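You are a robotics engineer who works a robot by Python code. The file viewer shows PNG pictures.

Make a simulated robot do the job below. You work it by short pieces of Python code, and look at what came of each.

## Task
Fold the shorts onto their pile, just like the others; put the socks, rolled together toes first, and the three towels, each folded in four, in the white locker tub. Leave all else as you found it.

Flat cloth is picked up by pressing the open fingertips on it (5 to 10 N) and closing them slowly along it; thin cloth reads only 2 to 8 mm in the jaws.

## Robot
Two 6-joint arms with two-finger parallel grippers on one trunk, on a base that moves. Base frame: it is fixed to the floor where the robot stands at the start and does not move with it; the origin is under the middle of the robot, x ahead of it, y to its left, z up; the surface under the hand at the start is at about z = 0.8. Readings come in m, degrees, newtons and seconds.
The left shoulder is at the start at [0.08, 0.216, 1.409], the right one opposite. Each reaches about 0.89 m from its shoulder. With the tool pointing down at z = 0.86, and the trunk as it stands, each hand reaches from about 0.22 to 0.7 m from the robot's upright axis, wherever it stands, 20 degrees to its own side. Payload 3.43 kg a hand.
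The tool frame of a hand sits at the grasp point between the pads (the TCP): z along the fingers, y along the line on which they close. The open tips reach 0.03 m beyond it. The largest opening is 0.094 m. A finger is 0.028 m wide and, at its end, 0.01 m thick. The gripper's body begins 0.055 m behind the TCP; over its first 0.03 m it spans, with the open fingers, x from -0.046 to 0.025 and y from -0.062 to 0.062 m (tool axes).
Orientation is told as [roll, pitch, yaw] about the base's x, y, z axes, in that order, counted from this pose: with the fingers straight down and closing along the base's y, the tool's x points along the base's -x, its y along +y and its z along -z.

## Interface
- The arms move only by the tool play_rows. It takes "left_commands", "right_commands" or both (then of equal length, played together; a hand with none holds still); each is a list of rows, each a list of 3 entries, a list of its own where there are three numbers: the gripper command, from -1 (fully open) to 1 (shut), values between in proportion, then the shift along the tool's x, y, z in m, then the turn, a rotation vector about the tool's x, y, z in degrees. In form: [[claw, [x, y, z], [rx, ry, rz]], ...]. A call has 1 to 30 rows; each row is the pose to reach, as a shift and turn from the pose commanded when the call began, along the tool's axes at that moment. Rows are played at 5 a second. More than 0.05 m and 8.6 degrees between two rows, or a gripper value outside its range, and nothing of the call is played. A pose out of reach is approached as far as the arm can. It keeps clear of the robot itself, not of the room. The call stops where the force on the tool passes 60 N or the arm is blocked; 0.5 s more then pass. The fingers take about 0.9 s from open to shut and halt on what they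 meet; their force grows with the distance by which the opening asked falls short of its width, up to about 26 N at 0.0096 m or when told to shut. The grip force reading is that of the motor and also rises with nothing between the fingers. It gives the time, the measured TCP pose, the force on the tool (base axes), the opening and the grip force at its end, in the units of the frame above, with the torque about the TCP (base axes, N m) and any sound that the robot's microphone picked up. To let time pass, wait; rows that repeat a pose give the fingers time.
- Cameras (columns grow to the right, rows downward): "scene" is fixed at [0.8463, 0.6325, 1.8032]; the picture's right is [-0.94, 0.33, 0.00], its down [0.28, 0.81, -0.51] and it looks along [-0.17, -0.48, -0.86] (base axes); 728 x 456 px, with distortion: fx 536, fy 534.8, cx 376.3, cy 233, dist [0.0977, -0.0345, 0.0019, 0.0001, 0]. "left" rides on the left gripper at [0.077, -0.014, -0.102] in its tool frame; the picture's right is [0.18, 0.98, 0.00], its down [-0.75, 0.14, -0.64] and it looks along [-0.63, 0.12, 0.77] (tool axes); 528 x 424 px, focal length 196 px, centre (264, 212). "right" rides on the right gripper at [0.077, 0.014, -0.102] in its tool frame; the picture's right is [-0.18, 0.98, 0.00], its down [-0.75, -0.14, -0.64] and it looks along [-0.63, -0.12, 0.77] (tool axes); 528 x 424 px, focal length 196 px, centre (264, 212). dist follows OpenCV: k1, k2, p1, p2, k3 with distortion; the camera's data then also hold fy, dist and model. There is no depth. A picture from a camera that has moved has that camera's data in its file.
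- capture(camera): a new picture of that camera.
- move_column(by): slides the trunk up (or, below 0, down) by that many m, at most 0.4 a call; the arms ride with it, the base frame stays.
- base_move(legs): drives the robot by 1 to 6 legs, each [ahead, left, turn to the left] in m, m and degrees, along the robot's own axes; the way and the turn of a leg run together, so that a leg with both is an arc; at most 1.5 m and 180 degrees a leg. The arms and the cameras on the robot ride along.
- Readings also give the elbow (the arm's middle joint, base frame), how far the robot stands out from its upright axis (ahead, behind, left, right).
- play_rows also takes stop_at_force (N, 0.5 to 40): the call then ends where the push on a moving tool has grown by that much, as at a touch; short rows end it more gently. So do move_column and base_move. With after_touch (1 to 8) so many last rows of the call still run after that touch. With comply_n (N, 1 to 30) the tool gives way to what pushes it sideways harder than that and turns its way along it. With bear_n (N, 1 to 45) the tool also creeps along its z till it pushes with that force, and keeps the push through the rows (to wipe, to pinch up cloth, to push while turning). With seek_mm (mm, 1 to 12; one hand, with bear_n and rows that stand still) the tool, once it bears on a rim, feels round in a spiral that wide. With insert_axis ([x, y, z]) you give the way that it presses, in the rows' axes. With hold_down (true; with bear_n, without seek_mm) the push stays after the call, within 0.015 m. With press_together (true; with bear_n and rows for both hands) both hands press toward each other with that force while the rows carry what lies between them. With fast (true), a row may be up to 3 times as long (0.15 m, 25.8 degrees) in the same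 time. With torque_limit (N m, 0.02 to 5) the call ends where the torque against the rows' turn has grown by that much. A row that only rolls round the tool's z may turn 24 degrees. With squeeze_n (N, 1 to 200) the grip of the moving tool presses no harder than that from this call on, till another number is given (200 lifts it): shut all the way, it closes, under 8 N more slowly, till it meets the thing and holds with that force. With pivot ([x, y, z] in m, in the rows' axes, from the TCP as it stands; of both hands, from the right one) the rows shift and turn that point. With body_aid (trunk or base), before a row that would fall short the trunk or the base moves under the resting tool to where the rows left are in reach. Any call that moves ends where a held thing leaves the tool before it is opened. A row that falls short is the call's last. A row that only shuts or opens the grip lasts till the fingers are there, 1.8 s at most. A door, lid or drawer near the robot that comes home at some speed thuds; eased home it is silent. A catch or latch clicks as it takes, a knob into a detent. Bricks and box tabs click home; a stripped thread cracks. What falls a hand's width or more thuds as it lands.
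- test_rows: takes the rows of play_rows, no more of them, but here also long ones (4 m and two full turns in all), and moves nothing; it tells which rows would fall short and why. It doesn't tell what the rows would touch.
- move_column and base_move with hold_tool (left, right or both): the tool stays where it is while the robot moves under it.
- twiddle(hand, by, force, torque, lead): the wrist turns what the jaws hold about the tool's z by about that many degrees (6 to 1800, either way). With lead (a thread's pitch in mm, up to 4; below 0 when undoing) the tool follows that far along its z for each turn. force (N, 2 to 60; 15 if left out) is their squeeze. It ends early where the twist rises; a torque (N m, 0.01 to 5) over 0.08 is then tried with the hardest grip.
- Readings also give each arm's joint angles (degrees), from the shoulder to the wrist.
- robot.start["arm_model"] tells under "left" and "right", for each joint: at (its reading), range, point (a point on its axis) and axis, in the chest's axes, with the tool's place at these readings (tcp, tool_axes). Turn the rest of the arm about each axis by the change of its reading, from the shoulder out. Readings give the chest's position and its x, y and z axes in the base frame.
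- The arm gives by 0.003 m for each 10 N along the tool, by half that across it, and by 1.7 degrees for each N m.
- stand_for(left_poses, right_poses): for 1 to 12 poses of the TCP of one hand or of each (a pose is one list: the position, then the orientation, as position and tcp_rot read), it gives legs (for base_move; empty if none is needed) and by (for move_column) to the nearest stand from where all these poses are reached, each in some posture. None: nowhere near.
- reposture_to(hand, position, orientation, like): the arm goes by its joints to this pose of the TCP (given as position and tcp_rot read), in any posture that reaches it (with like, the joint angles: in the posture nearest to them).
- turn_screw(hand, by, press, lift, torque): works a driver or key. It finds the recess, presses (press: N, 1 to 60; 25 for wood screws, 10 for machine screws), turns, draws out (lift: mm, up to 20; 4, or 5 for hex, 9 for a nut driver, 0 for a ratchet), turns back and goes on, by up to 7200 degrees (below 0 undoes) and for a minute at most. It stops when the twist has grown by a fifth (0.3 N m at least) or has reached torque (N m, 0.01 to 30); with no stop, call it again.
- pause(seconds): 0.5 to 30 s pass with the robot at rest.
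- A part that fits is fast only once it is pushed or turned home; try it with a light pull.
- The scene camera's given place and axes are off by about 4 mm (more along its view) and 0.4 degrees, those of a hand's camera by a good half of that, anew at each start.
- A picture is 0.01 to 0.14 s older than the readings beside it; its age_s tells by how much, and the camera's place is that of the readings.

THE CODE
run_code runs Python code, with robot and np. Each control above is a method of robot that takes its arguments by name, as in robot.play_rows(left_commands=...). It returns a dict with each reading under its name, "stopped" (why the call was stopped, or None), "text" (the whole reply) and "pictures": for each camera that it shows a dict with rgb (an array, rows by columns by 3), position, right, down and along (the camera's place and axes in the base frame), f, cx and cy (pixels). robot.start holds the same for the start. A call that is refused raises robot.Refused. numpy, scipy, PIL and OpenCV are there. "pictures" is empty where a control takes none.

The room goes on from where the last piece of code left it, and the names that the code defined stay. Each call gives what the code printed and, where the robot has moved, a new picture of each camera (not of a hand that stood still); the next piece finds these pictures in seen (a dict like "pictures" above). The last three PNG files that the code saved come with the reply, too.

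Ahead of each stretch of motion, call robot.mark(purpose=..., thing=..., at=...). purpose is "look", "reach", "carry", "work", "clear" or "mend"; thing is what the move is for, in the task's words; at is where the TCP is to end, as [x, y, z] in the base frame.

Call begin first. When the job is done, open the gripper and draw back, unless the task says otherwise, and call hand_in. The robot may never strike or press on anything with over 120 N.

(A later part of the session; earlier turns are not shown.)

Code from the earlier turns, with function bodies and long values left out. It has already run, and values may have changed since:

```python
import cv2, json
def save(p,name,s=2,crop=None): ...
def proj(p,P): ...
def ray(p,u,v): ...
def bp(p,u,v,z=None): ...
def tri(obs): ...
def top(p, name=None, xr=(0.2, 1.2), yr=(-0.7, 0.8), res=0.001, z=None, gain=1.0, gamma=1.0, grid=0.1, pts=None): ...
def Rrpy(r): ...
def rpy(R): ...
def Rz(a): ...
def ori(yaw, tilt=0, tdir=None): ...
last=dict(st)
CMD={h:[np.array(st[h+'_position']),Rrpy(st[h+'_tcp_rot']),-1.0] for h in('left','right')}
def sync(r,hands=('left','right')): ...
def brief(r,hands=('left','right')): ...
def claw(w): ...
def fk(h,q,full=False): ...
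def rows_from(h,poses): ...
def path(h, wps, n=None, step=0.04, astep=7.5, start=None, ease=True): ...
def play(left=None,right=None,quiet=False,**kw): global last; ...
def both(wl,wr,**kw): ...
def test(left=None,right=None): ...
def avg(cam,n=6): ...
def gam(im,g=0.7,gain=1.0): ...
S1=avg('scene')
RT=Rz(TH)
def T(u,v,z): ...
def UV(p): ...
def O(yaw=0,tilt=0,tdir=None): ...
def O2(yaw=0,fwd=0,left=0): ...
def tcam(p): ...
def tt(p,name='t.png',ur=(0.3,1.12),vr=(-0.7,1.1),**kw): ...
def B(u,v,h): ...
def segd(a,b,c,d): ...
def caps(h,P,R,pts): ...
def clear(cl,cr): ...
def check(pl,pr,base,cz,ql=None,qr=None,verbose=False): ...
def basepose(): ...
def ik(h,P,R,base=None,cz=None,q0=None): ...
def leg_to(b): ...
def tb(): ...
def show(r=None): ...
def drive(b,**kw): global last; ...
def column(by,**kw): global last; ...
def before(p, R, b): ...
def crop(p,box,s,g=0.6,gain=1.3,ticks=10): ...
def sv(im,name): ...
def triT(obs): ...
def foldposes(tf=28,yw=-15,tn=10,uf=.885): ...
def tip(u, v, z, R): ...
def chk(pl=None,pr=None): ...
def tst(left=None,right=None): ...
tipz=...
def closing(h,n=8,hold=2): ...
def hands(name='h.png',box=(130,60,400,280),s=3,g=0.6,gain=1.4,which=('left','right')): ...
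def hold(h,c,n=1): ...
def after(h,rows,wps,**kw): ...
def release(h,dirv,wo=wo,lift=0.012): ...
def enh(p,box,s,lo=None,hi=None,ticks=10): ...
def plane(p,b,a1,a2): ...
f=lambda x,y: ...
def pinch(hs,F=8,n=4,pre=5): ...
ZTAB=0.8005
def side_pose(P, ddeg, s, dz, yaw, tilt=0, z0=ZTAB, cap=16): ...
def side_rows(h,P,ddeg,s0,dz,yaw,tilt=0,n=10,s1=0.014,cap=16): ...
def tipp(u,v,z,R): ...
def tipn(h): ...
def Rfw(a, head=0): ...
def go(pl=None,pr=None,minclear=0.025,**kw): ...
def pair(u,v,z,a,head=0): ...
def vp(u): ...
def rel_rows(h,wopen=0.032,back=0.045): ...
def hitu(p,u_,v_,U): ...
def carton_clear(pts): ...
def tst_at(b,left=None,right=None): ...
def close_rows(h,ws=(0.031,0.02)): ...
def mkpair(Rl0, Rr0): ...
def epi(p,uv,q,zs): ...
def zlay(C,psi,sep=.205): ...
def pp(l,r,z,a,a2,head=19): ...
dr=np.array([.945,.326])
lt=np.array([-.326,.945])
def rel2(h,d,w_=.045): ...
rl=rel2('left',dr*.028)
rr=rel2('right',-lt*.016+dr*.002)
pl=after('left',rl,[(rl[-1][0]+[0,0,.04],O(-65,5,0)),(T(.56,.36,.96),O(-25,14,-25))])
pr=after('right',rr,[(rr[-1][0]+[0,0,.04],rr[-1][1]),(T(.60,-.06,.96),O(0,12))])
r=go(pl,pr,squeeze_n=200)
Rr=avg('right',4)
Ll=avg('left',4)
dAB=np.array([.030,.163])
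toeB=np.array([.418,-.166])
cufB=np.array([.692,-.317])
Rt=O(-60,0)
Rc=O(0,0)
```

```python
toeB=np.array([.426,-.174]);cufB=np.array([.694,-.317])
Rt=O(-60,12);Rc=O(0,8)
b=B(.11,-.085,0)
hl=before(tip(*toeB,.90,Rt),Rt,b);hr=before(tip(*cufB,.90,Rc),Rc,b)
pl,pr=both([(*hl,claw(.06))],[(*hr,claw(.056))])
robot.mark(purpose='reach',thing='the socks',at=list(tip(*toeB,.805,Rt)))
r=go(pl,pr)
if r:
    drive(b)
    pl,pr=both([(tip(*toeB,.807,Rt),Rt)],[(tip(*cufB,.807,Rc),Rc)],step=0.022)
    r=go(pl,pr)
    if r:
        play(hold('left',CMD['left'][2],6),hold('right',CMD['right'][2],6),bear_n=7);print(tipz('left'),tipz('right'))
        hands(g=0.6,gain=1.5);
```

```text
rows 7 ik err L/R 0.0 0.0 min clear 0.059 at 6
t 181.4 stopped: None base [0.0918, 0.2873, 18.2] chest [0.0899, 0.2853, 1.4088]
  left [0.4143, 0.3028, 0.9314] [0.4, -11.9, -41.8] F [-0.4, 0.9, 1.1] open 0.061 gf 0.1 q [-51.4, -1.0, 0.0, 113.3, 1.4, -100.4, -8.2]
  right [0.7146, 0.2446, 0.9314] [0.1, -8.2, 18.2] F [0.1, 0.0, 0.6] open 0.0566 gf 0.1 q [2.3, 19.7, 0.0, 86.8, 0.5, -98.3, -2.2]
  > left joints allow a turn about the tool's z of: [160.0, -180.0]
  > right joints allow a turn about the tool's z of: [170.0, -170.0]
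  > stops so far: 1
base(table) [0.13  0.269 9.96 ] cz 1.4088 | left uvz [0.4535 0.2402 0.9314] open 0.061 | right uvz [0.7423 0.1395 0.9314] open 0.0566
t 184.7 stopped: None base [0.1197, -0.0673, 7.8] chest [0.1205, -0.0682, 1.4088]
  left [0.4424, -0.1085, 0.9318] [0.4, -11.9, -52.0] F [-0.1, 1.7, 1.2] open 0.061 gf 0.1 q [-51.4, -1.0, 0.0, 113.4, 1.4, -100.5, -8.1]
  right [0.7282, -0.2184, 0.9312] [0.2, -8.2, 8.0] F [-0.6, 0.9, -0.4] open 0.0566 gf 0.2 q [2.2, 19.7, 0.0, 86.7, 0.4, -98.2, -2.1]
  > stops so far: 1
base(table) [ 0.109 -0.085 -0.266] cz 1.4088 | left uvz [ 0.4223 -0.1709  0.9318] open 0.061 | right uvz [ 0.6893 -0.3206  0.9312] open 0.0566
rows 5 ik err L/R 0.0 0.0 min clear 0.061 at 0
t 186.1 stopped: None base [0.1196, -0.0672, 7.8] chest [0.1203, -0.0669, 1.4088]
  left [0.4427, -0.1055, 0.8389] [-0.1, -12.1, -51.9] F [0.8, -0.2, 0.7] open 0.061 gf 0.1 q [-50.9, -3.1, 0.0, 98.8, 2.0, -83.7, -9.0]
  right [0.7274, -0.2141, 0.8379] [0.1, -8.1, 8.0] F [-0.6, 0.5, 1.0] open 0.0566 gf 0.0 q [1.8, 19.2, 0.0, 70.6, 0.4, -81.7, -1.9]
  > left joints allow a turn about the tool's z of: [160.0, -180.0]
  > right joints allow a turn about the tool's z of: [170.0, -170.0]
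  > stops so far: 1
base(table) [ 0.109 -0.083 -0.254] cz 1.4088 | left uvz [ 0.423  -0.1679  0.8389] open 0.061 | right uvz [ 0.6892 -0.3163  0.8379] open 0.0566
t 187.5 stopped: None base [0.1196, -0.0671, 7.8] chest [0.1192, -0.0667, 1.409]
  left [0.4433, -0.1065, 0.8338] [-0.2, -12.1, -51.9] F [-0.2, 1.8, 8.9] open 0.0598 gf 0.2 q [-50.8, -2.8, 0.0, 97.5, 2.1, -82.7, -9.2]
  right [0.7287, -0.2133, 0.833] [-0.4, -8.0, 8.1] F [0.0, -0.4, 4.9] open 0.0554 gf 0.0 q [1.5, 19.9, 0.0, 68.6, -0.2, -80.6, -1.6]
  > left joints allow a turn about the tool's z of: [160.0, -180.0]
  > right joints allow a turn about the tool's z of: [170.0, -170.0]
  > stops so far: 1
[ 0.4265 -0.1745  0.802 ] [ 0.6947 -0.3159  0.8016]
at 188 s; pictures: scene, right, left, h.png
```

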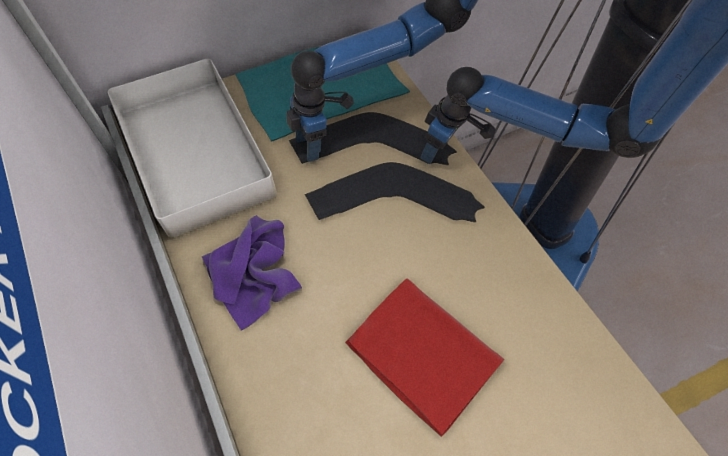

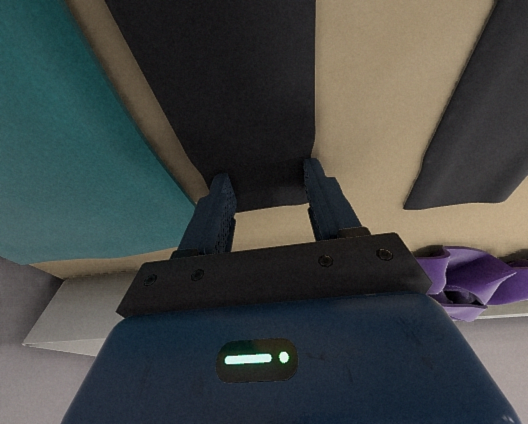

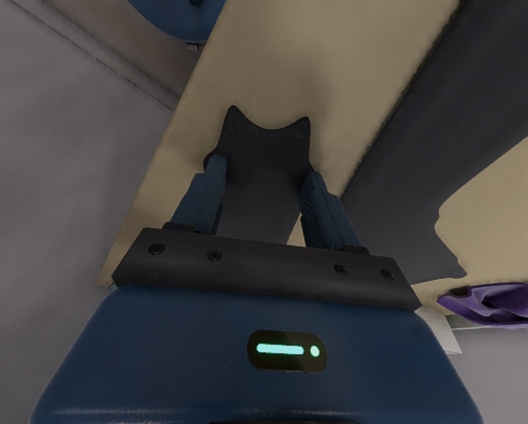

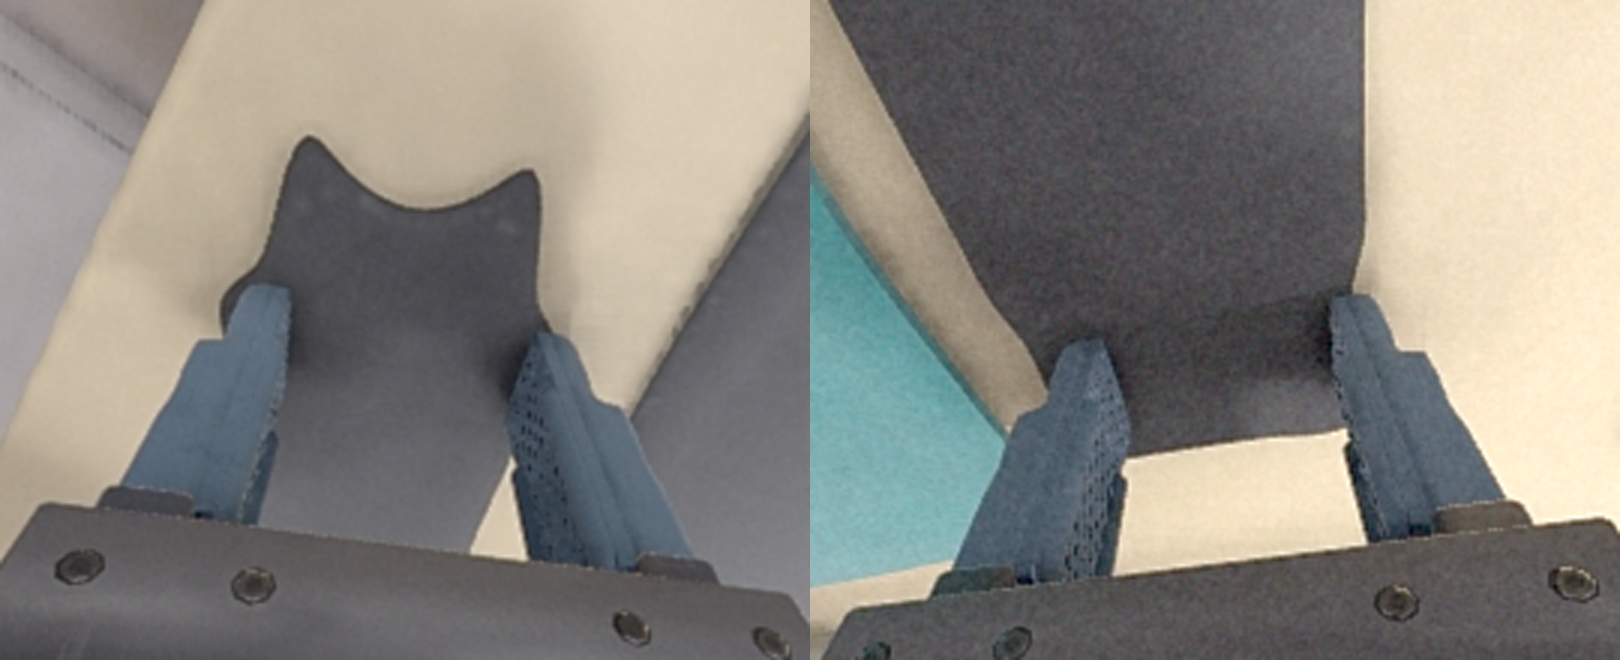

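```python
robot.mark(purpose='work',thing='the socks',at=list(CMD['left'][0]))
play(close_rows('left',(.042,.024)),close_rows('right',(.04,.023)),bear_n=7,squeeze_n=14);show()
hands('h0.png',g=0.6,gain=1.5)
tl=tipn('left')[:2];tr=tipn('right')[:2]
def sockpair(f,z,extra=0):
    d=dAB*f;Rl=O(-60,12+extra);Rr_=O(0,8+extra*.3)
    return (tip(*(tl+d),z,Rl),Rl,1.0),(tip(*(tr+d),z,Rr_),Rr_,1.0)
if min(last['left_opening'],last['right_opening'])>0.001:
    K=[sockpair(.03,.85),sockpair(.3,.90,4),sockpair(.55,.905,4)]
    pl,pr=both([k[0] for k in K],[k[1] for k in K],step=0.02)
    robot.mark(purpose='carry',thing='the socks',at=list(K[-1][0][0]))
    r=go(pl,pr)
    S=avg('scene',3);sv(crop(S,(270,80,520,260),5,.7,1.3,20),'a.png');hands(box=(0,0,528,300),s=1.5,g=0.6,gain=1.5)
```

```text
t 191.7 stopped: None base [0.1196, -0.0671, 7.8] chest [0.1185, -0.0666, 1.4089]
  left [0.4429, -0.107, 0.8339] [0.0, -11.9, -51.9] F [-1.1, 2.1, 7.7] open 0.0058 gf 13.0 q [-51.0, -2.6, 0.0, 97.3, 1.9, -83.0, -9.0]
  right [0.7294, -0.2135, 0.8331] [-0.3, -8.1, 8.2] F [-0.9, -0.6, 7.7] open 0.0048 gf 14.7 q [1.6, 20.0, 0.0, 68.4, -0.1, -80.4, -1.8]
  > left joints allow a turn about the tool's z of: [160.0, -180.0]
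  > right joints allow a turn about the tool's z of: [170.0, -170.0]
  > stops so far: 1
base(table) [ 0.108 -0.083 -0.254] cz 1.4089 | left uvz [ 0.423  -0.1694  0.8339] open 0.0058 | right uvz [ 0.6912 -0.316   0.8331] open 0.0048
rows 9 ik err L/R 0.0 0.0 min clear 0.068 at 1
t 194.1 stopped: None base [0.1196, -0.0671, 7.8] chest [0.1206, -0.0675, 1.4088]
  left [0.4451, -0.0143, 0.9338] [-0.2, -16.1, -51.5] F [0.6, -0.3, 0.1] open 0.0058 gf 13.4 q [-35.8, -11.6, 0.0, 123.6, 6.7, -97.2, -22.1]
  right [0.7319, -0.1235, 0.9326] [0.4, -9.1, 8.1] F [0.1, 0.0, 0.1] open 0.0048 gf 13.5 q [-8.6, 22.8, 0.0, 82.2, -1.0, -95.9, 8.3]
  > left joints allow a turn about the tool's z of: [150.0, -190.0]
  > right joints allow a turn about the tool's z of: [160.0, -180.0]
  > stops so far: 1
base(table) [ 0.11  -0.084 -0.254] cz 1.4088 | left uvz [ 0.4384 -0.078   0.9338] open 0.0058 | right uvz [ 0.7066 -0.2272  0.9326] open 0.0048
at 195 s; pictures: scene, right, left, h0.png, a.png, h.png
```

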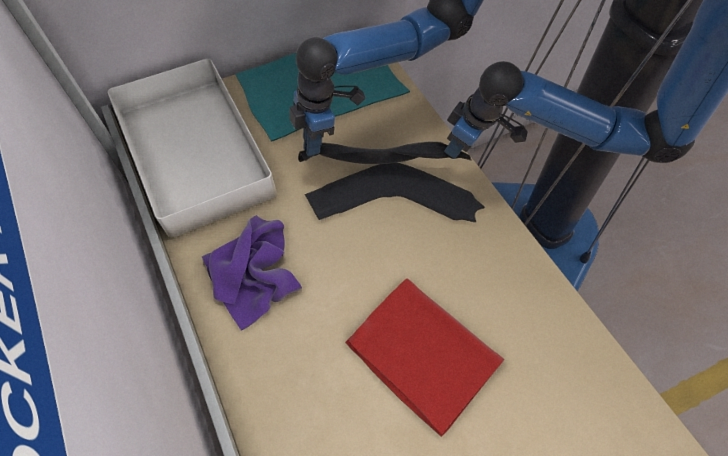

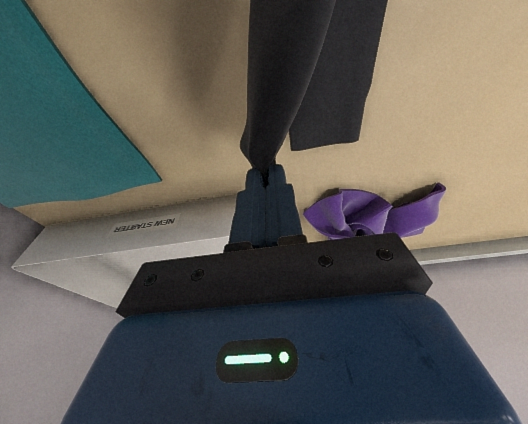

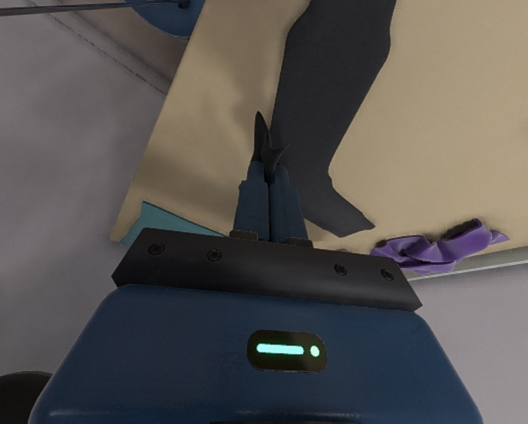

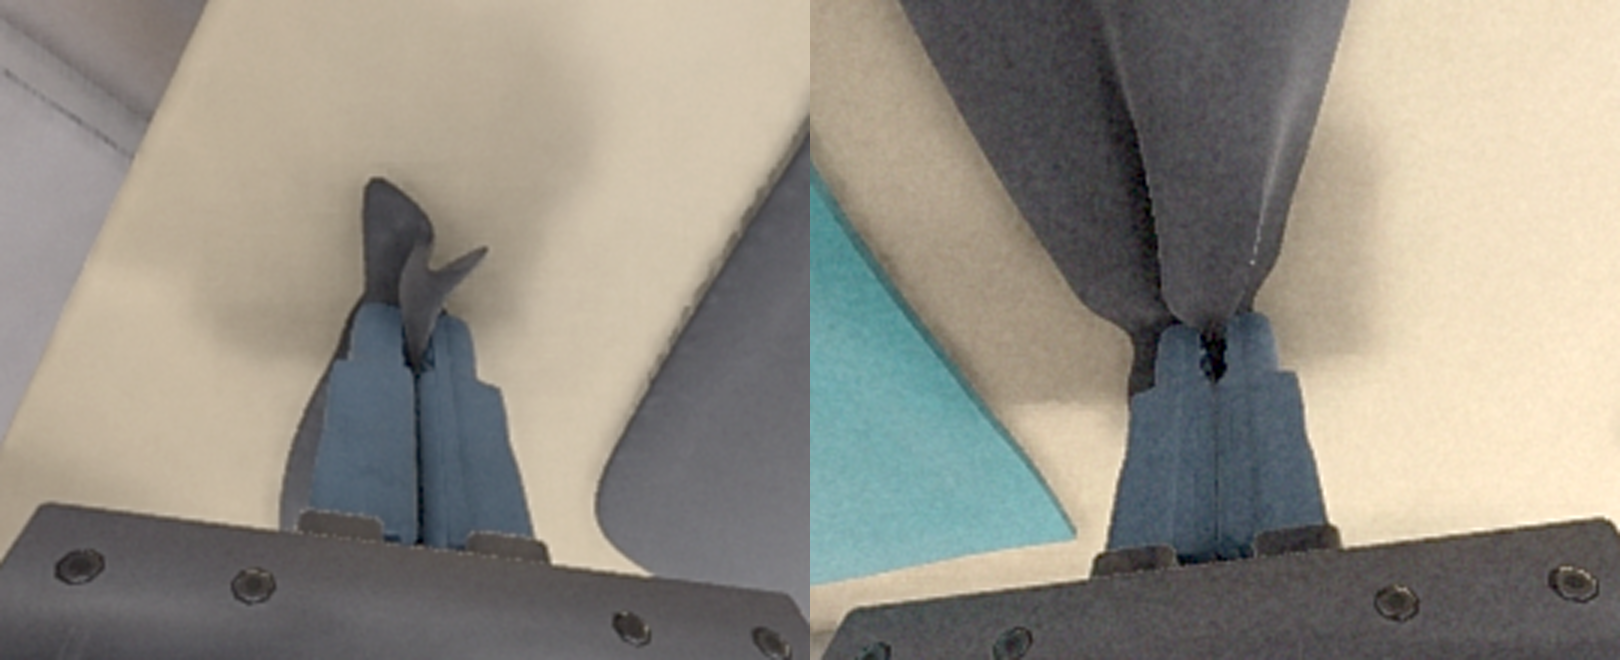

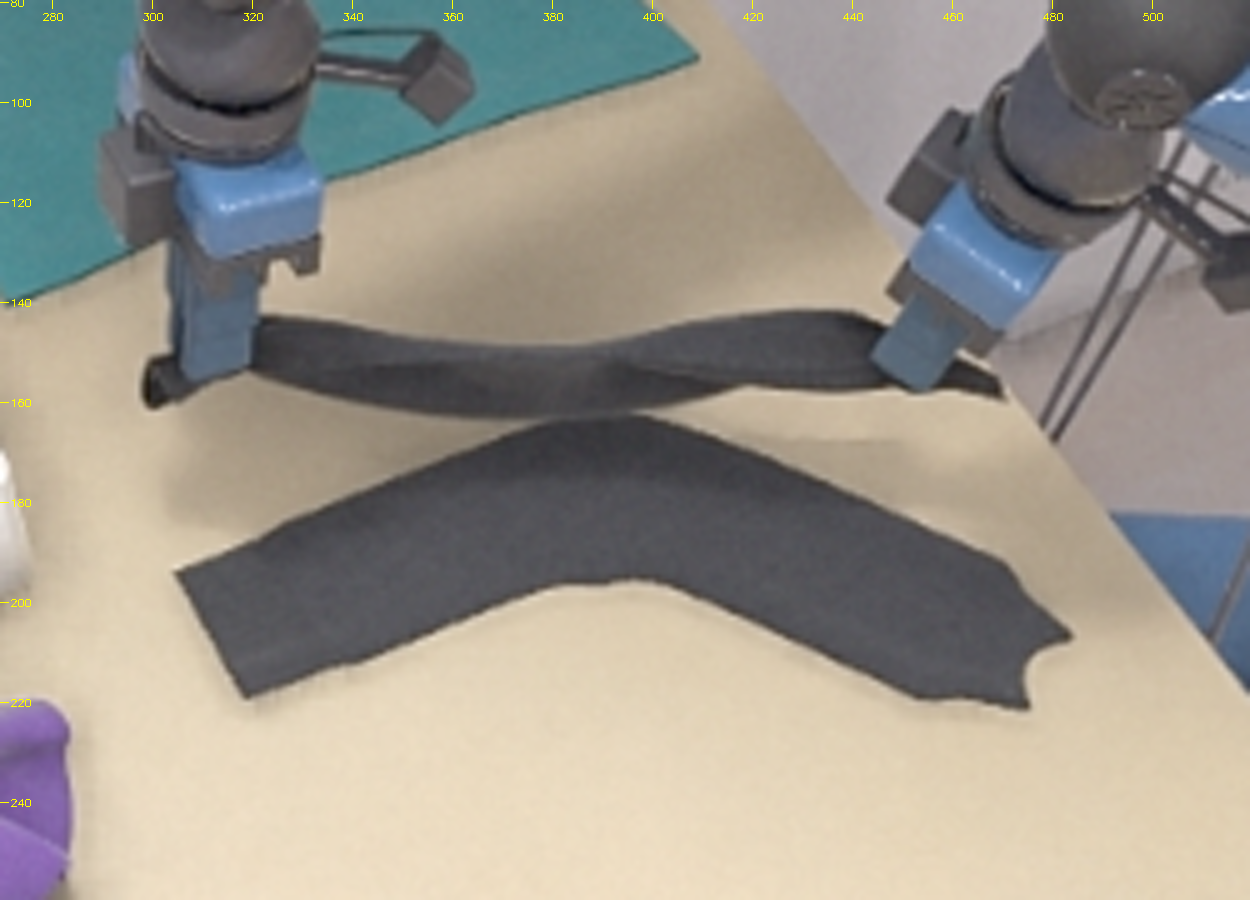

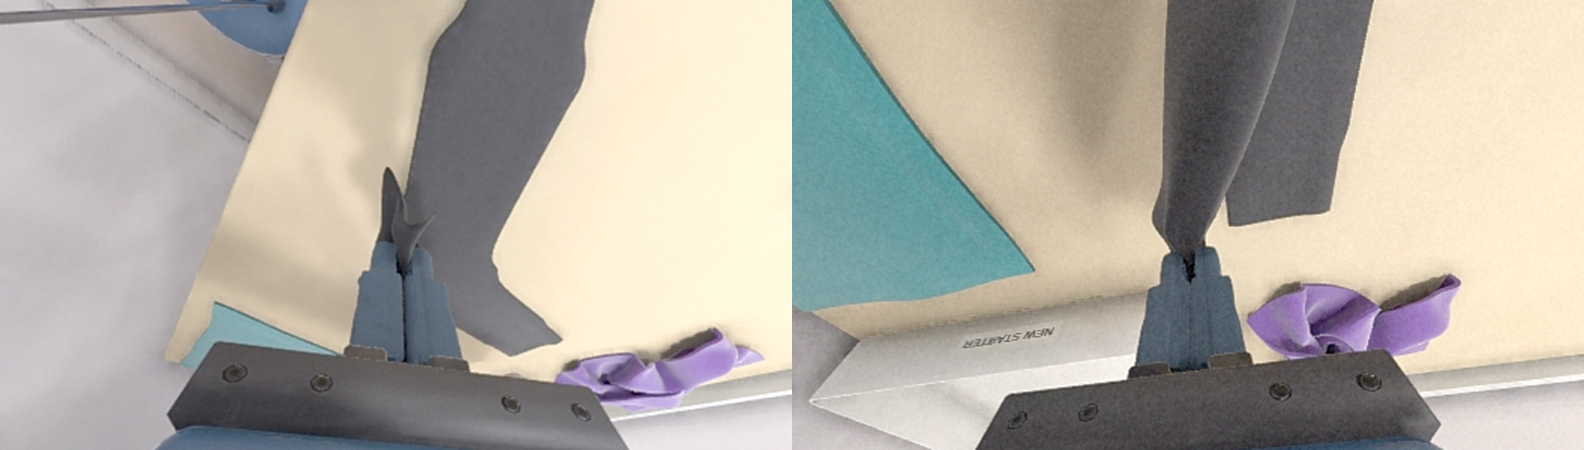

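```python
K=[sockpair(.85,.875,2),sockpair(1.0,.825),sockpair(1.0,.809)]
pl,pr=both([k[0] for k in K],[k[1] for k in K],step=0.018)
robot.mark(purpose='carry',thing='the socks',at=list(K[-1][0][0]))
r=go(pl,pr)
S=avg('scene',3);sv(crop(S,(270,80,520,260),5,.6,1.5,20),'a.png')
```

```text
rows 8 ik err L/R 0.0 0.0 min clear 0.12 at 0
t 196.8 stopped: None base [0.1196, -0.0672, 7.8] chest [0.1202, -0.067, 1.4089]
  left [0.449, 0.0594, 0.8374] [0.1, -12.2, -51.4] F [1.0, 0.1, 0.9] open 0.0058 gf 13.6 q [-22.3, -15.2, 0.0, 109.7, 7.3, -84.8, -37.1]
  right [0.7353, -0.0481, 0.8373] [0.5, -7.9, 8.4] F [-0.1, 0.6, 1.8] open 0.0048 gf 14.1 q [-16.2, 30.0, 0.0, 53.4, -1.7, -75.7, 16.1]
  > left joints allow a turn about the tool's z of: [130.0, -210.0]
  > right joints allow a turn about the tool's z of: [150.0, -180.0]
  > stops so far: 1
base(table) [ 0.109 -0.084 -0.254] cz 1.4089 | left uvz [ 0.4529 -0.0056  0.8374] open 0.0058 | right uvz [ 0.7208 -0.1531  0.8373] open 0.0048
at 197 s; pictures: scene, right, left, a.png
```

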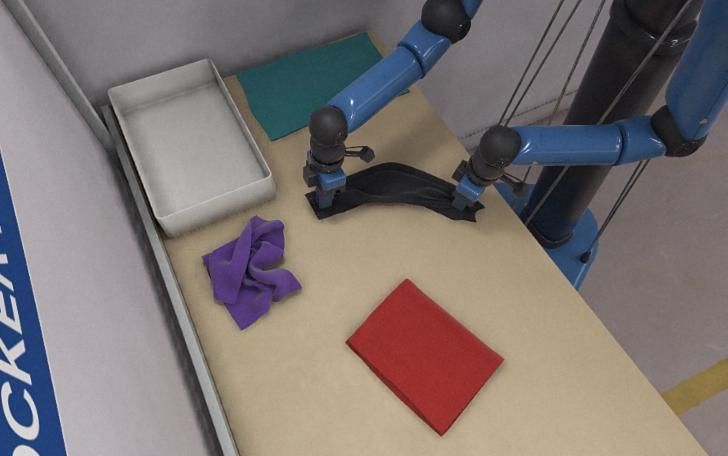

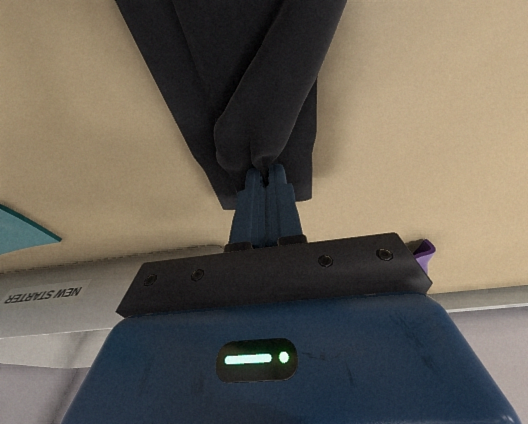

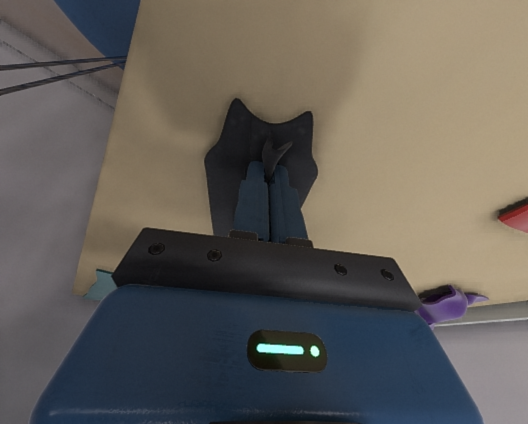

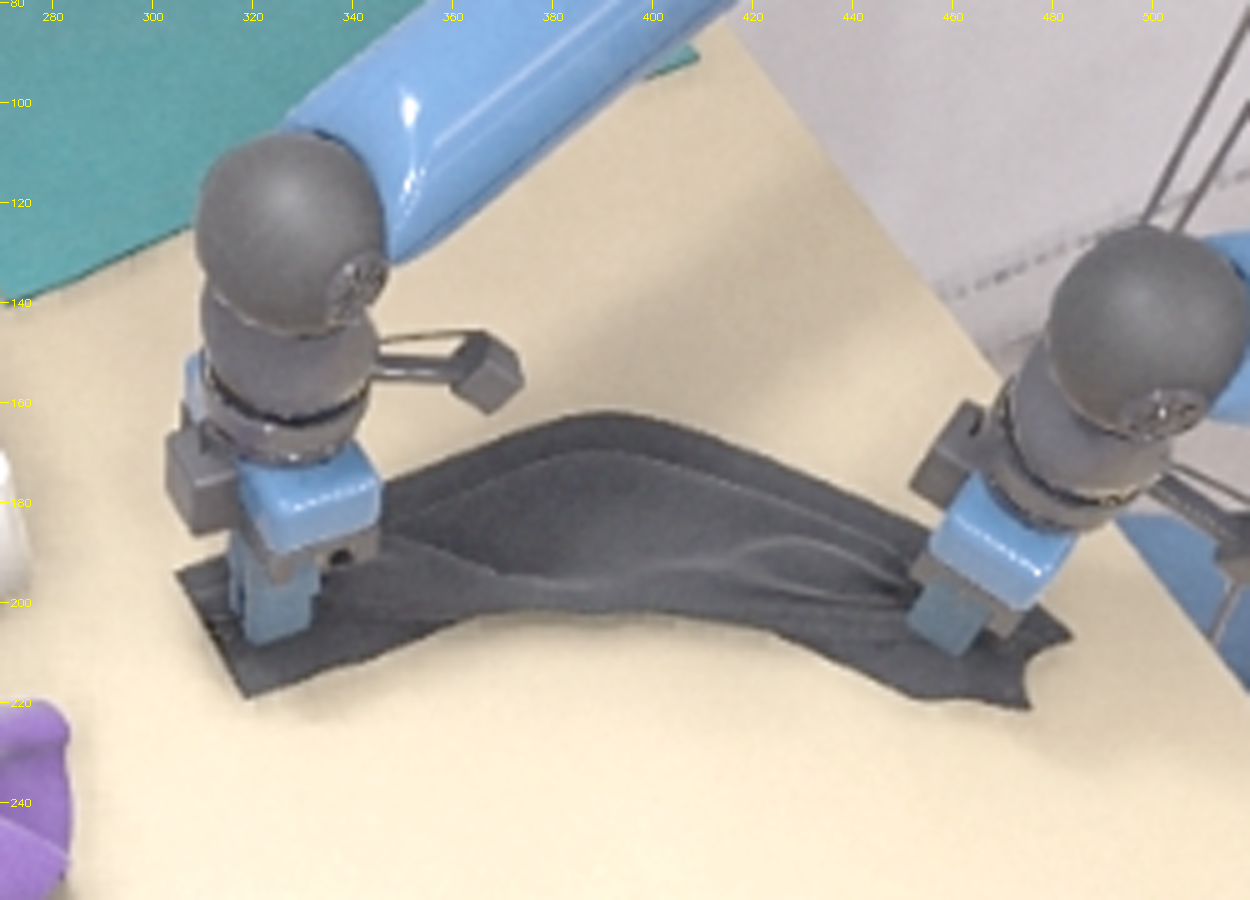

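```python
S=avg('scene');PL=avg('left');PRr=avg('right')
tt(S,'t.png',ur=(0.3,1.1),vr=(-0.68,0.5),res=0.001)
sv(np.hstack([gam(PL['rgb'],.6,1.3),gam(PRr['rgb'],.6,1.3)]),'h.png')
sv(cv2.resize(gam(S['rgb'],.7,1.2),None,fx=2,fy=2,interpolation=cv2.INTER_CUBIC),'s.png')
show()
```

```text
(h, wps, n=None, step=0.04, astep=7.5, start=None, ease=True)
base(table) [ 0.109 -0.084 -0.254] cz 1.4089 | left uvz [ 0.4529 -0.0056  0.8374] open 0.0058 | right uvz [ 0.7208 -0.1531  0.8373] open 0.0048
at 197 s; pictures: t.png, h.png, s.png
```

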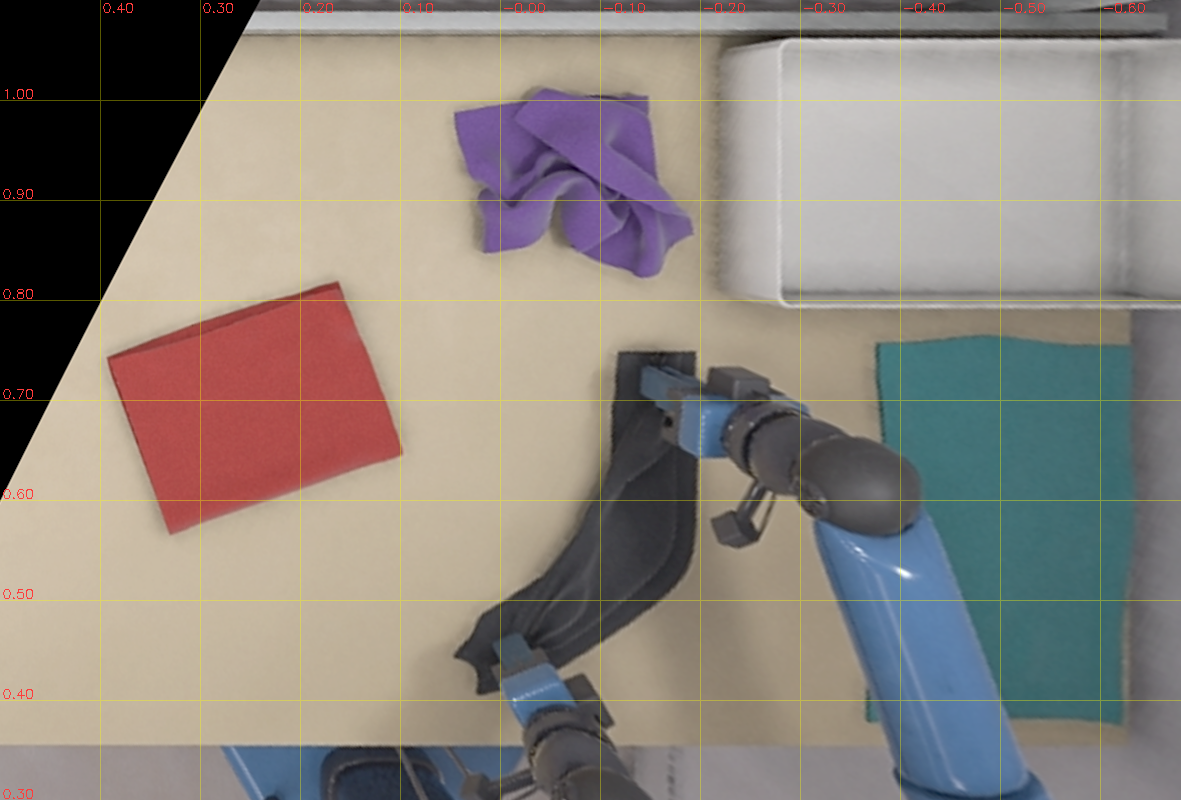

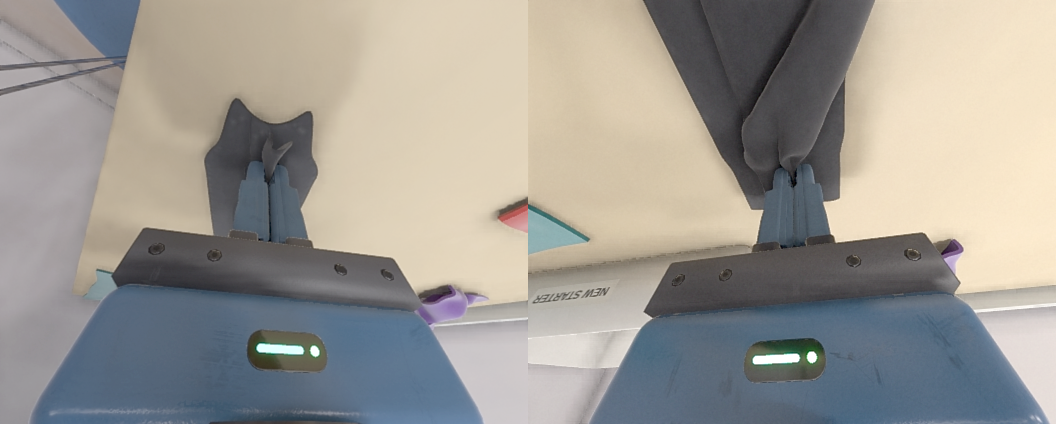

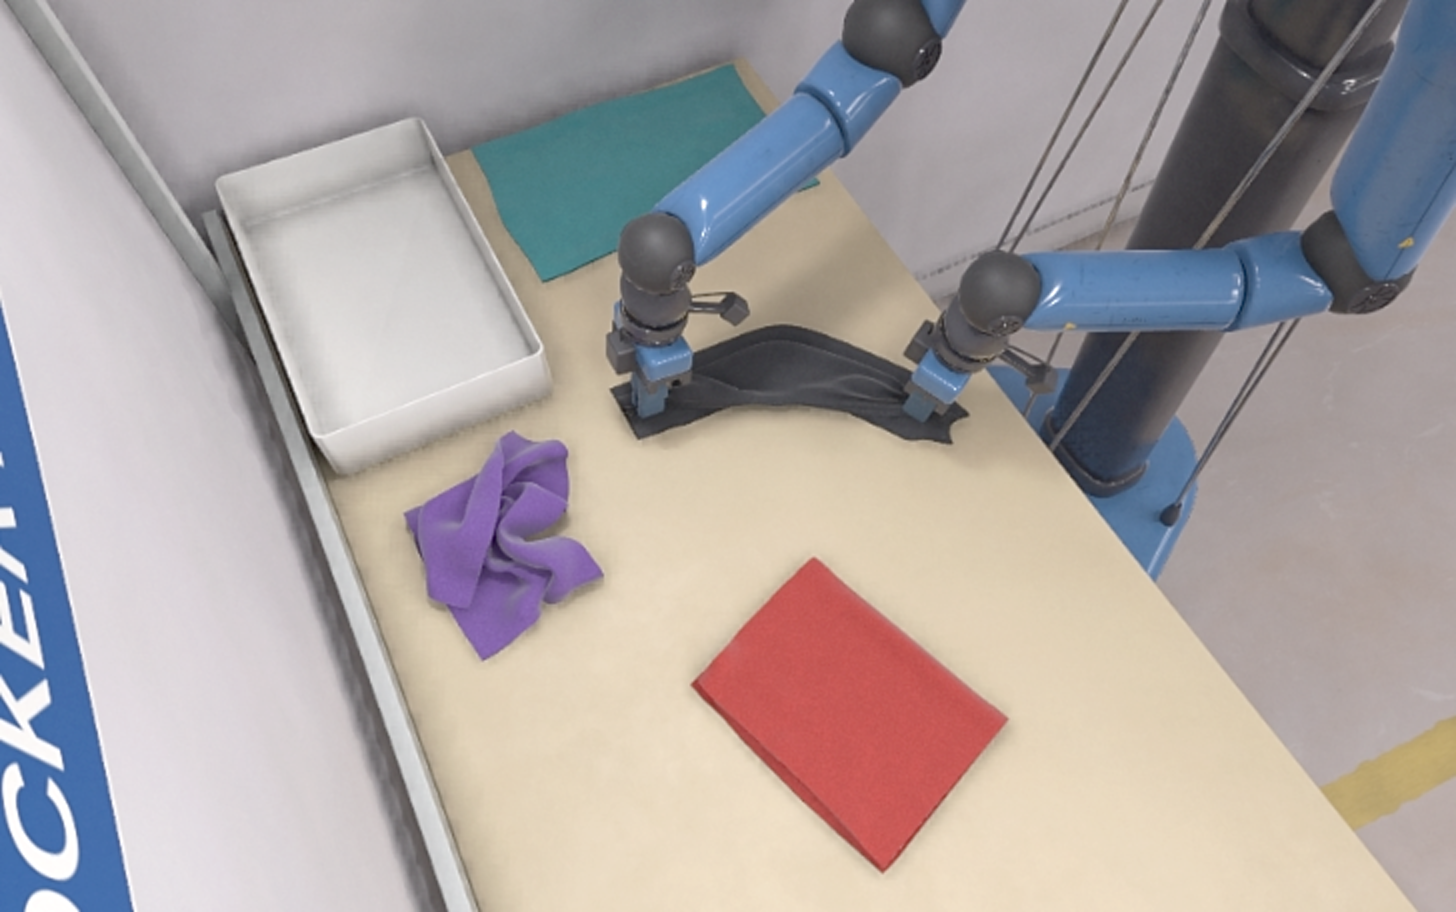

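```python
def spread(h,dv=(0,0),w=0.062,up=0.07):
    p,R,c=CMD[h];d=T(dv[0],dv[1],0)
    rows=[(p+d*f+np.array([0,0,z]),R,claw(x)) for f,z,x in((.5,-.0005,.014),(1,-.001,.025),(1,-.002,.037),(1,-.002,.05),(1,-.002,w),(1,-.001,w),(1,.003,w))]
    p1=rows[-1][0]
    rows+=[(p1-R[:,2]*up*f,R,claw(w)) for f in(.12,.35,.65,.9,1)]
    return rows
pl=spread('left',(-0.004,0.003));pr=spread('right',(0.003,-0.002))
robot.mark(purpose='clear',thing='socks',at=list(pl[-1][0]))
go(pl,pr)
S=avg('scene');PL=avg('left');PRr=avg('right')
tt(S,'t.png',ur=(0.35,0.82),vr=(-0.28,0.12),res=0.0005,gamma=0.5,grid=0.05)
sv(np.hstack([crop(PL,(100,0,430,260),2.5,.6,1.4,0),crop(PRr,(100,0,430,260),2.5,.6,1.4,0)]),'h.png')
```

```text
rows 12 ik err L/R 0.0 0.0 min clear 0.152 at 0
t 200.2 stopped: None base [0.1196, -0.0671, 7.8] chest [0.1204, -0.0669, 1.4088]
  left [0.4354, 0.0731, 0.909] [0.1, -12.3, -51.4] F [-0.1, 0.7, 0.1] open 0.0621 gf 0.0 q [-20.0, -17.1, 0.0, 124.1, 7.8, -97.4, -37.7]
  right [0.7288, -0.0519, 0.909] [0.4, -7.8, 8.4] F [0.1, 1.9, -0.7] open 0.0624 gf 0.1 q [-16.2, 27.1, 0.0, 71.3, -1.8, -90.7, 15.6]
  > left joints allow a turn about the tool's z of: [130.0, -210.0]
  > right joints allow a turn about the tool's z of: [150.0, -180.0]
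  > stops so far: 1
base(table) [ 0.11  -0.083 -0.254] cz 1.4088 | left uvz [0.4414 0.0099 0.909 ] open 0.0621 | right uvz [ 0.7138 -0.1559  0.909 ] open 0.0624
at 200 s; pictures: scene, right, left, t.png, h.png
```

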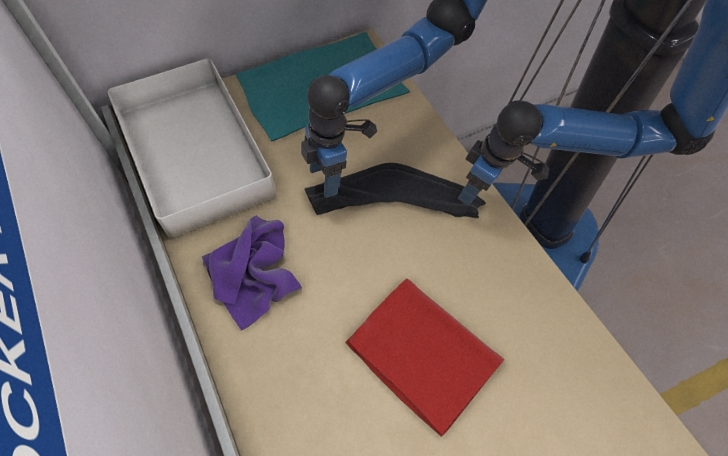

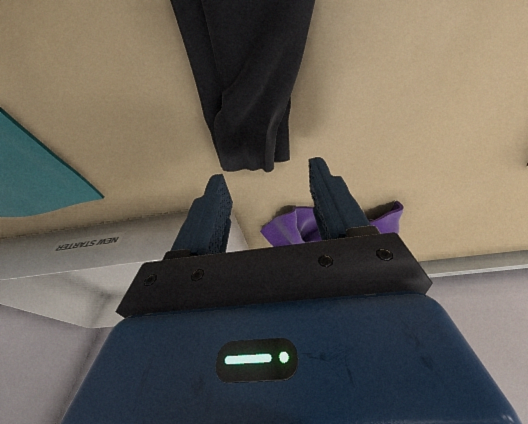

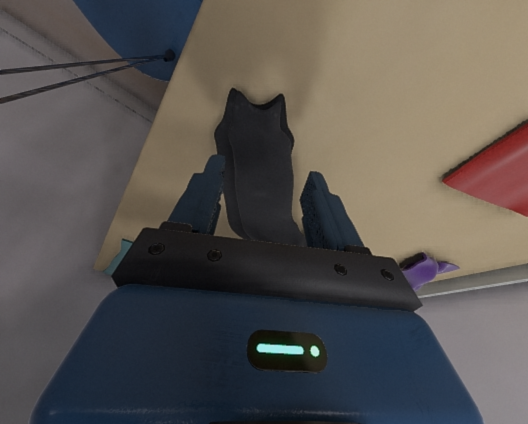

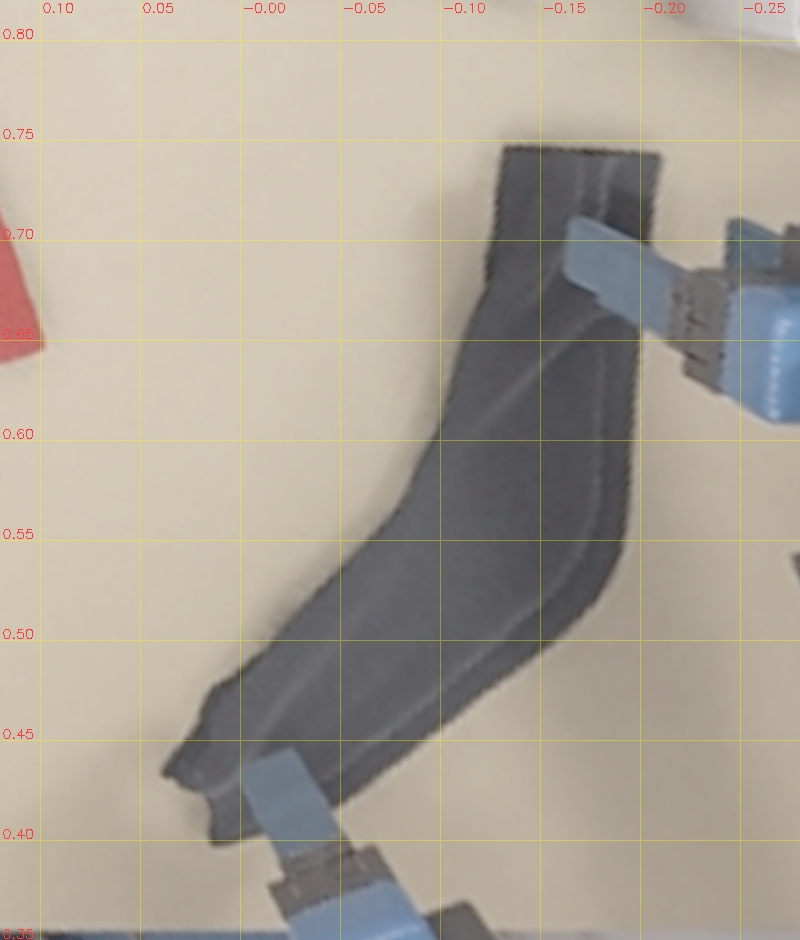

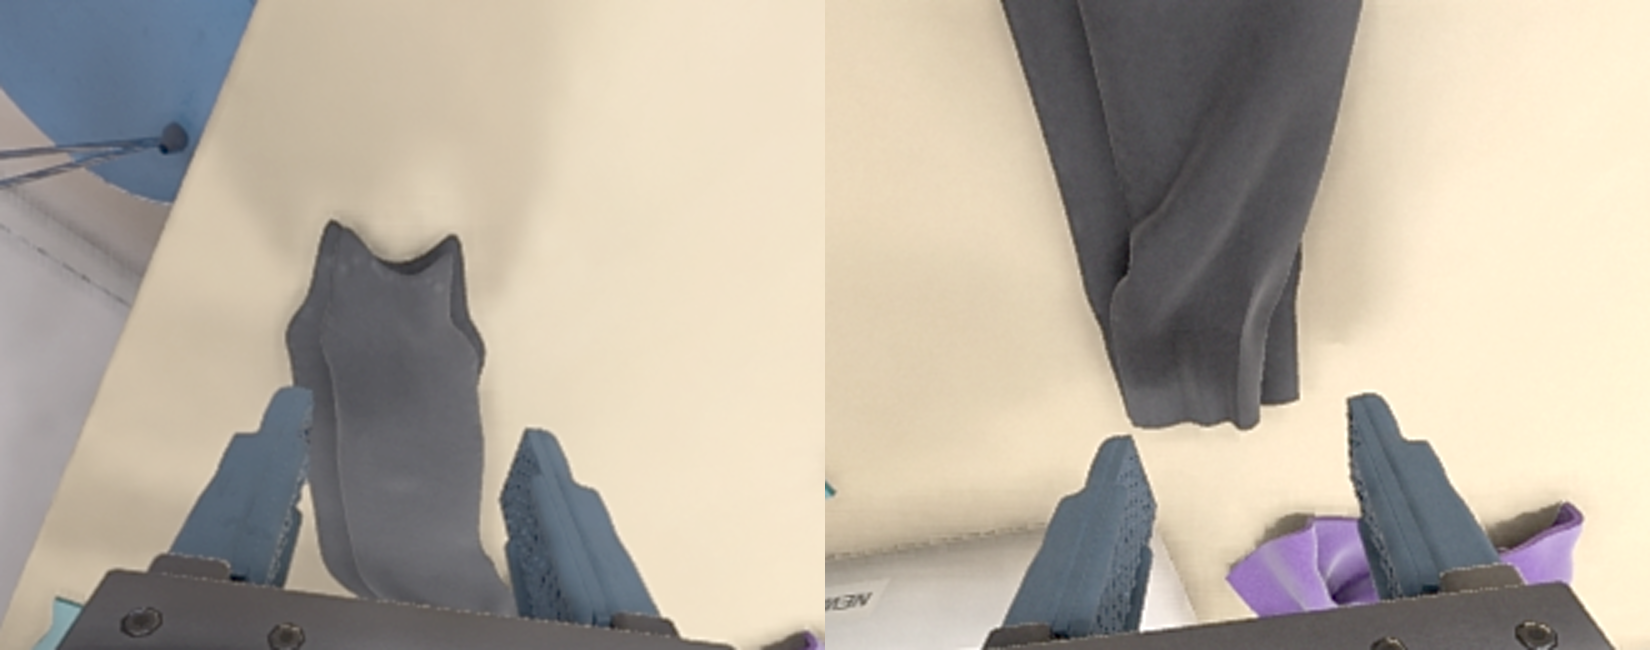

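```python
am=robot.start['arm_model']
for h in('left','right'):
    print(h,[(j['range']) for j in am[h]['joints']] if 'joints' in am[h] else am[h])
def Hz(zdir,cam):
    z=np.array(zdir,float);z/=np.linalg.norm(z);x=np.array(cam,float);x-=z*(x@z);x/=np.linalg.norm(x)
    return RT@np.c_[x,np.cross(z,x),z]
def dirv(az,dn): 
    a,d=np.radians(az),np.radians(dn);return np.array([np.cos(a)*np.cos(d),np.sin(a)*np.cos(d),-np.sin(d)])
v0=-0.083
for u in(0.45,0.55,0.65):
  for z in(0.95,1.1,1.25):
    for az,dn in((-90,0),(-90,20),(-75,15),(-60,15)):
        R=Hz(dirv(az,dn),(0,0,1))
        q,e,pts=ik('left',tipp(u,v0-0.03,z,R),R,q0=[0,20,0,80,60,-80,0])
        print(u,z,az,dn,e,q)
```

```text
left {'at': [3.4, 9.67, 0.0, 102.05, 0.04, -111.75, -3.37], 'range': [[-107.0, 107.0], [-66.0, 124.0], [0.0, 0.0], [2.0, 147.0], [-164.0, 164.0], [-115.0, 115.0], [-172.0, 172.0]], 'point': [[0.0797, 0.2156, 0.1021], [0.0797, 0.2156, 0.0002], [0.098, 0.2167, -0.107], [0.177, 0.2214, -0.3508], [0.2849, 0.2278, -0.3476], [0.4851, 0.2397, -0.2677], [0.4851, 0.2397, -0.3377]], 'axis': [[-0.0002, 0.0, 1.0], [0.0594, -0.9982, 0.0], [0.0, 0.0, 0.0], [0.0594, -0.9982, 0.0], [-0.9273, -0.0552, -0.3702], [0.0591, -0.9982, 0.0006], [0.0003, 0.0006, 1.0]], 'slides': [False, False, False, False, False, False, False], 'tcp': [0.4851, 0.2396, -0.4727], 'tool_axes': [[-1.0, -0.0003, 0.0003], [-0.0003, 1.0, -0.0006], [-0.0003, -0.0006, -1.0]]}
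right {'at': [-22.39, -2.84, 0.0, 117.71, 0.09, -114.85, 22.47], 'range': [[-107.0, 107.0], [-66.0, 124.0], [0.0, 0.0], [2.0, 147.0], [-164.0, 164.0], [-115.0, 115.0], [-172.0, 172.0]], 'point': [[0.0797, -0.2157, 0.1021], [0.0797, -0.2157, 0.0002], [0.0748, -0.2177, -0.1084], [0.0974, -0.2084, -0.3636], [0.197, -0.1674, -0.3544], [0.3782, -0.0927, -0.2636], [0.3782, -0.0926, -0.3336]], 'axis': [[0.0002, 0.0, -1.0], [0.3809, -0.9246, 0.0], [0.0, 0.0, 0.0], [0.3809, -0.9246, 0.0], [0.8388, 0.3456, 0.4208], [0.3815, -0.9244, -0.0014], [0.0001, 0.0016, -1.0]], 'slides': [False, False, False, False, False, False, False], 'tcp': [0.3782, -0.0924, -0.4686], 'tool_axes': [[-1.0, 0.0008, -0.0001], [0.0008, 1.0, 0.0016], [0.0001, 0.0016, -1.0]]}
0.45 0.95 -90 0 0.0 [ -1.9 -12.9   0.   91.8  90.4 -87.9  78.9]
0.45 0.95 -90 20 0.0 [ -5.  -15.    0.  108.3  69.7 -86.2  94.9]
0.45 0.95 -75 15 0.0 [ -7.  -23.9   0.  111.2  74.9 -67.8  93.3]
0.45 0.95 -60 15 0.0 [-18.  -31.5   0.  115.6  74.2 -42.   97.9]
0.45 1.1 -90 0 0.0 [ -1.9 -14.6   0.  120.5  89.4 -87.9 105.9]
0.45 1.1 -90 20 0.0 [ -5.  -10.4   0.  132.   70.2 -96.1 121.4]
0.45 1.1 -75 15 0.0 [ -7.  -21.8   0.  137.1  66.4 -77.3 120.9]
0.45 1.1 -60 15 0.0 [-18.  -31.    0.  142.5  51.9 -54.8 130.7]
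0.45 1.25 -90 0 0.0 [ -1.9  -3.5   0.  140.1  88.4 -88.5 136.6]
0.45 1.25 -90 20 0.0 [  -5.     9.2    0.   146.1   76.7 -106.   154.4]
0.45 1.25 -75 15 30.8 [-4.700e+00  1.000e-01  0.000e+00  1.470e+02  7.140e+01 -9.310e+01
  1.496e+02]
0.45 1.25 -60 15 66.2 [ -8.6  -8.4   0.  147.   63.3 -78.2 145.5]
0.55 0.95 -90 0 0.0 [ -1.3   3.    0.   75.6  90.3 -88.5  78.6]
0.55 0.95 -90 20 0.0 [ -3.6   0.7   0.   93.   69.8 -87.7  94.8]
0.55 0.95 -75 15 0.0 [ -4.6  -8.3   0.   98.8  73.9 -71.   95.9]
0.55 0.95 -60 15 0.0 [-10.8 -16.3   0.  105.8  70.8 -50.4 102.1]
0.55 1.1 -90 0 0.0 [ -1.3   1.2   0.  104.9  89.6 -88.5 106.1]
0.55 1.1 -90 20 0.0 [ -3.6   4.9   0.  115.6  70.8 -96.9 120. ]
0.55 1.1 -75 15 0.0 [ -4.6  -5.2   0.  123.1  67.2 -80.3 122.6]
0.55 1.1 -60 15 0.0 [-10.8 -13.4   0.  130.8  54.4 -63.6 131.6]
0.55 1.25 -90 0 0.0 [ -1.3  10.6   0.  122.6  88.9 -88.9 133.2]
0.55 1.25 -90 20 0.0 [  -3.6   20.2    0.   127.6   75.9 -104.8  146.6]
0.55 1.25 -75 15 0.0 [ -4.6  10.8   0.  137.6  65.5 -92.8 150.4]
0.55 1.25 -60 15 0.0 [-10.8   4.5   0.  146.7  46.9 -85.4 158.6]
0.65 0.95 -90 0 0.0 [ -1.   22.2   0.   49.   90.4 -88.9  71.2]
0.65 0.95 -90 20 0.0 [ -2.7  17.4   0.   71.4  70.  -86.8  89.9]
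0.65 0.95 -75 15 0.0 [ -3.4   7.7   0.   81.1  74.6 -71.7  93.7]
0.65 0.95 -60 15 0.0 [ -7.7  -0.8   0.   91.1  71.  -53.7 101.8]
0.65 1.1 -90 0 0.0 [ -1.   17.    0.   84.5  89.8 -88.8 101.5]
0.65 1.1 -90 20 0.0 [ -2.7  19.7   0.   95.3  70.6 -95.7 114.5]
0.65 1.1 -75 15 0.0 [ -3.4   9.9   0.  105.4  68.2 -80.3 119.7]
0.65 1.1 -60 15 0.0 [ -7.7   2.1   0.  115.2  56.6 -65.9 129.8]
0.65 1.25 -90 0 0.0 [ -1.   24.    0.  102.   89.3 -89.  126.1]
0.65 1.25 -90 20 0.0 [  -2.7   31.4    0.   106.6   74.2 -102.8  136.8]
0.65 1.25 -75 15 0.0 [ -3.4  22.4   0.  118.4  66.2 -90.3 143.2]
0.65 1.25 -60 15 0.0 [ -7.7  16.3   0.  128.8  50.2 -82.7 152.9]
at 200 s; pictures: none, as the robot has not moved
```

```python
a=tt(PRr,None,ur=(0.60,0.79),vr=(-0.25,-0.07),res=0.00025,gamma=0.55,gain=1.5,grid=0.02,z=0.803)
b=tt(S,None,ur=(0.60,0.79),vr=(-0.25,-0.07),res=0.00025,gamma=0.55,gain=1.5,grid=0.02,z=0.803)
sv(np.hstack([a,b]),'t.png')
print(ZTAB)
```

```text
0.8005
at 200 s; pictures: t.png
```

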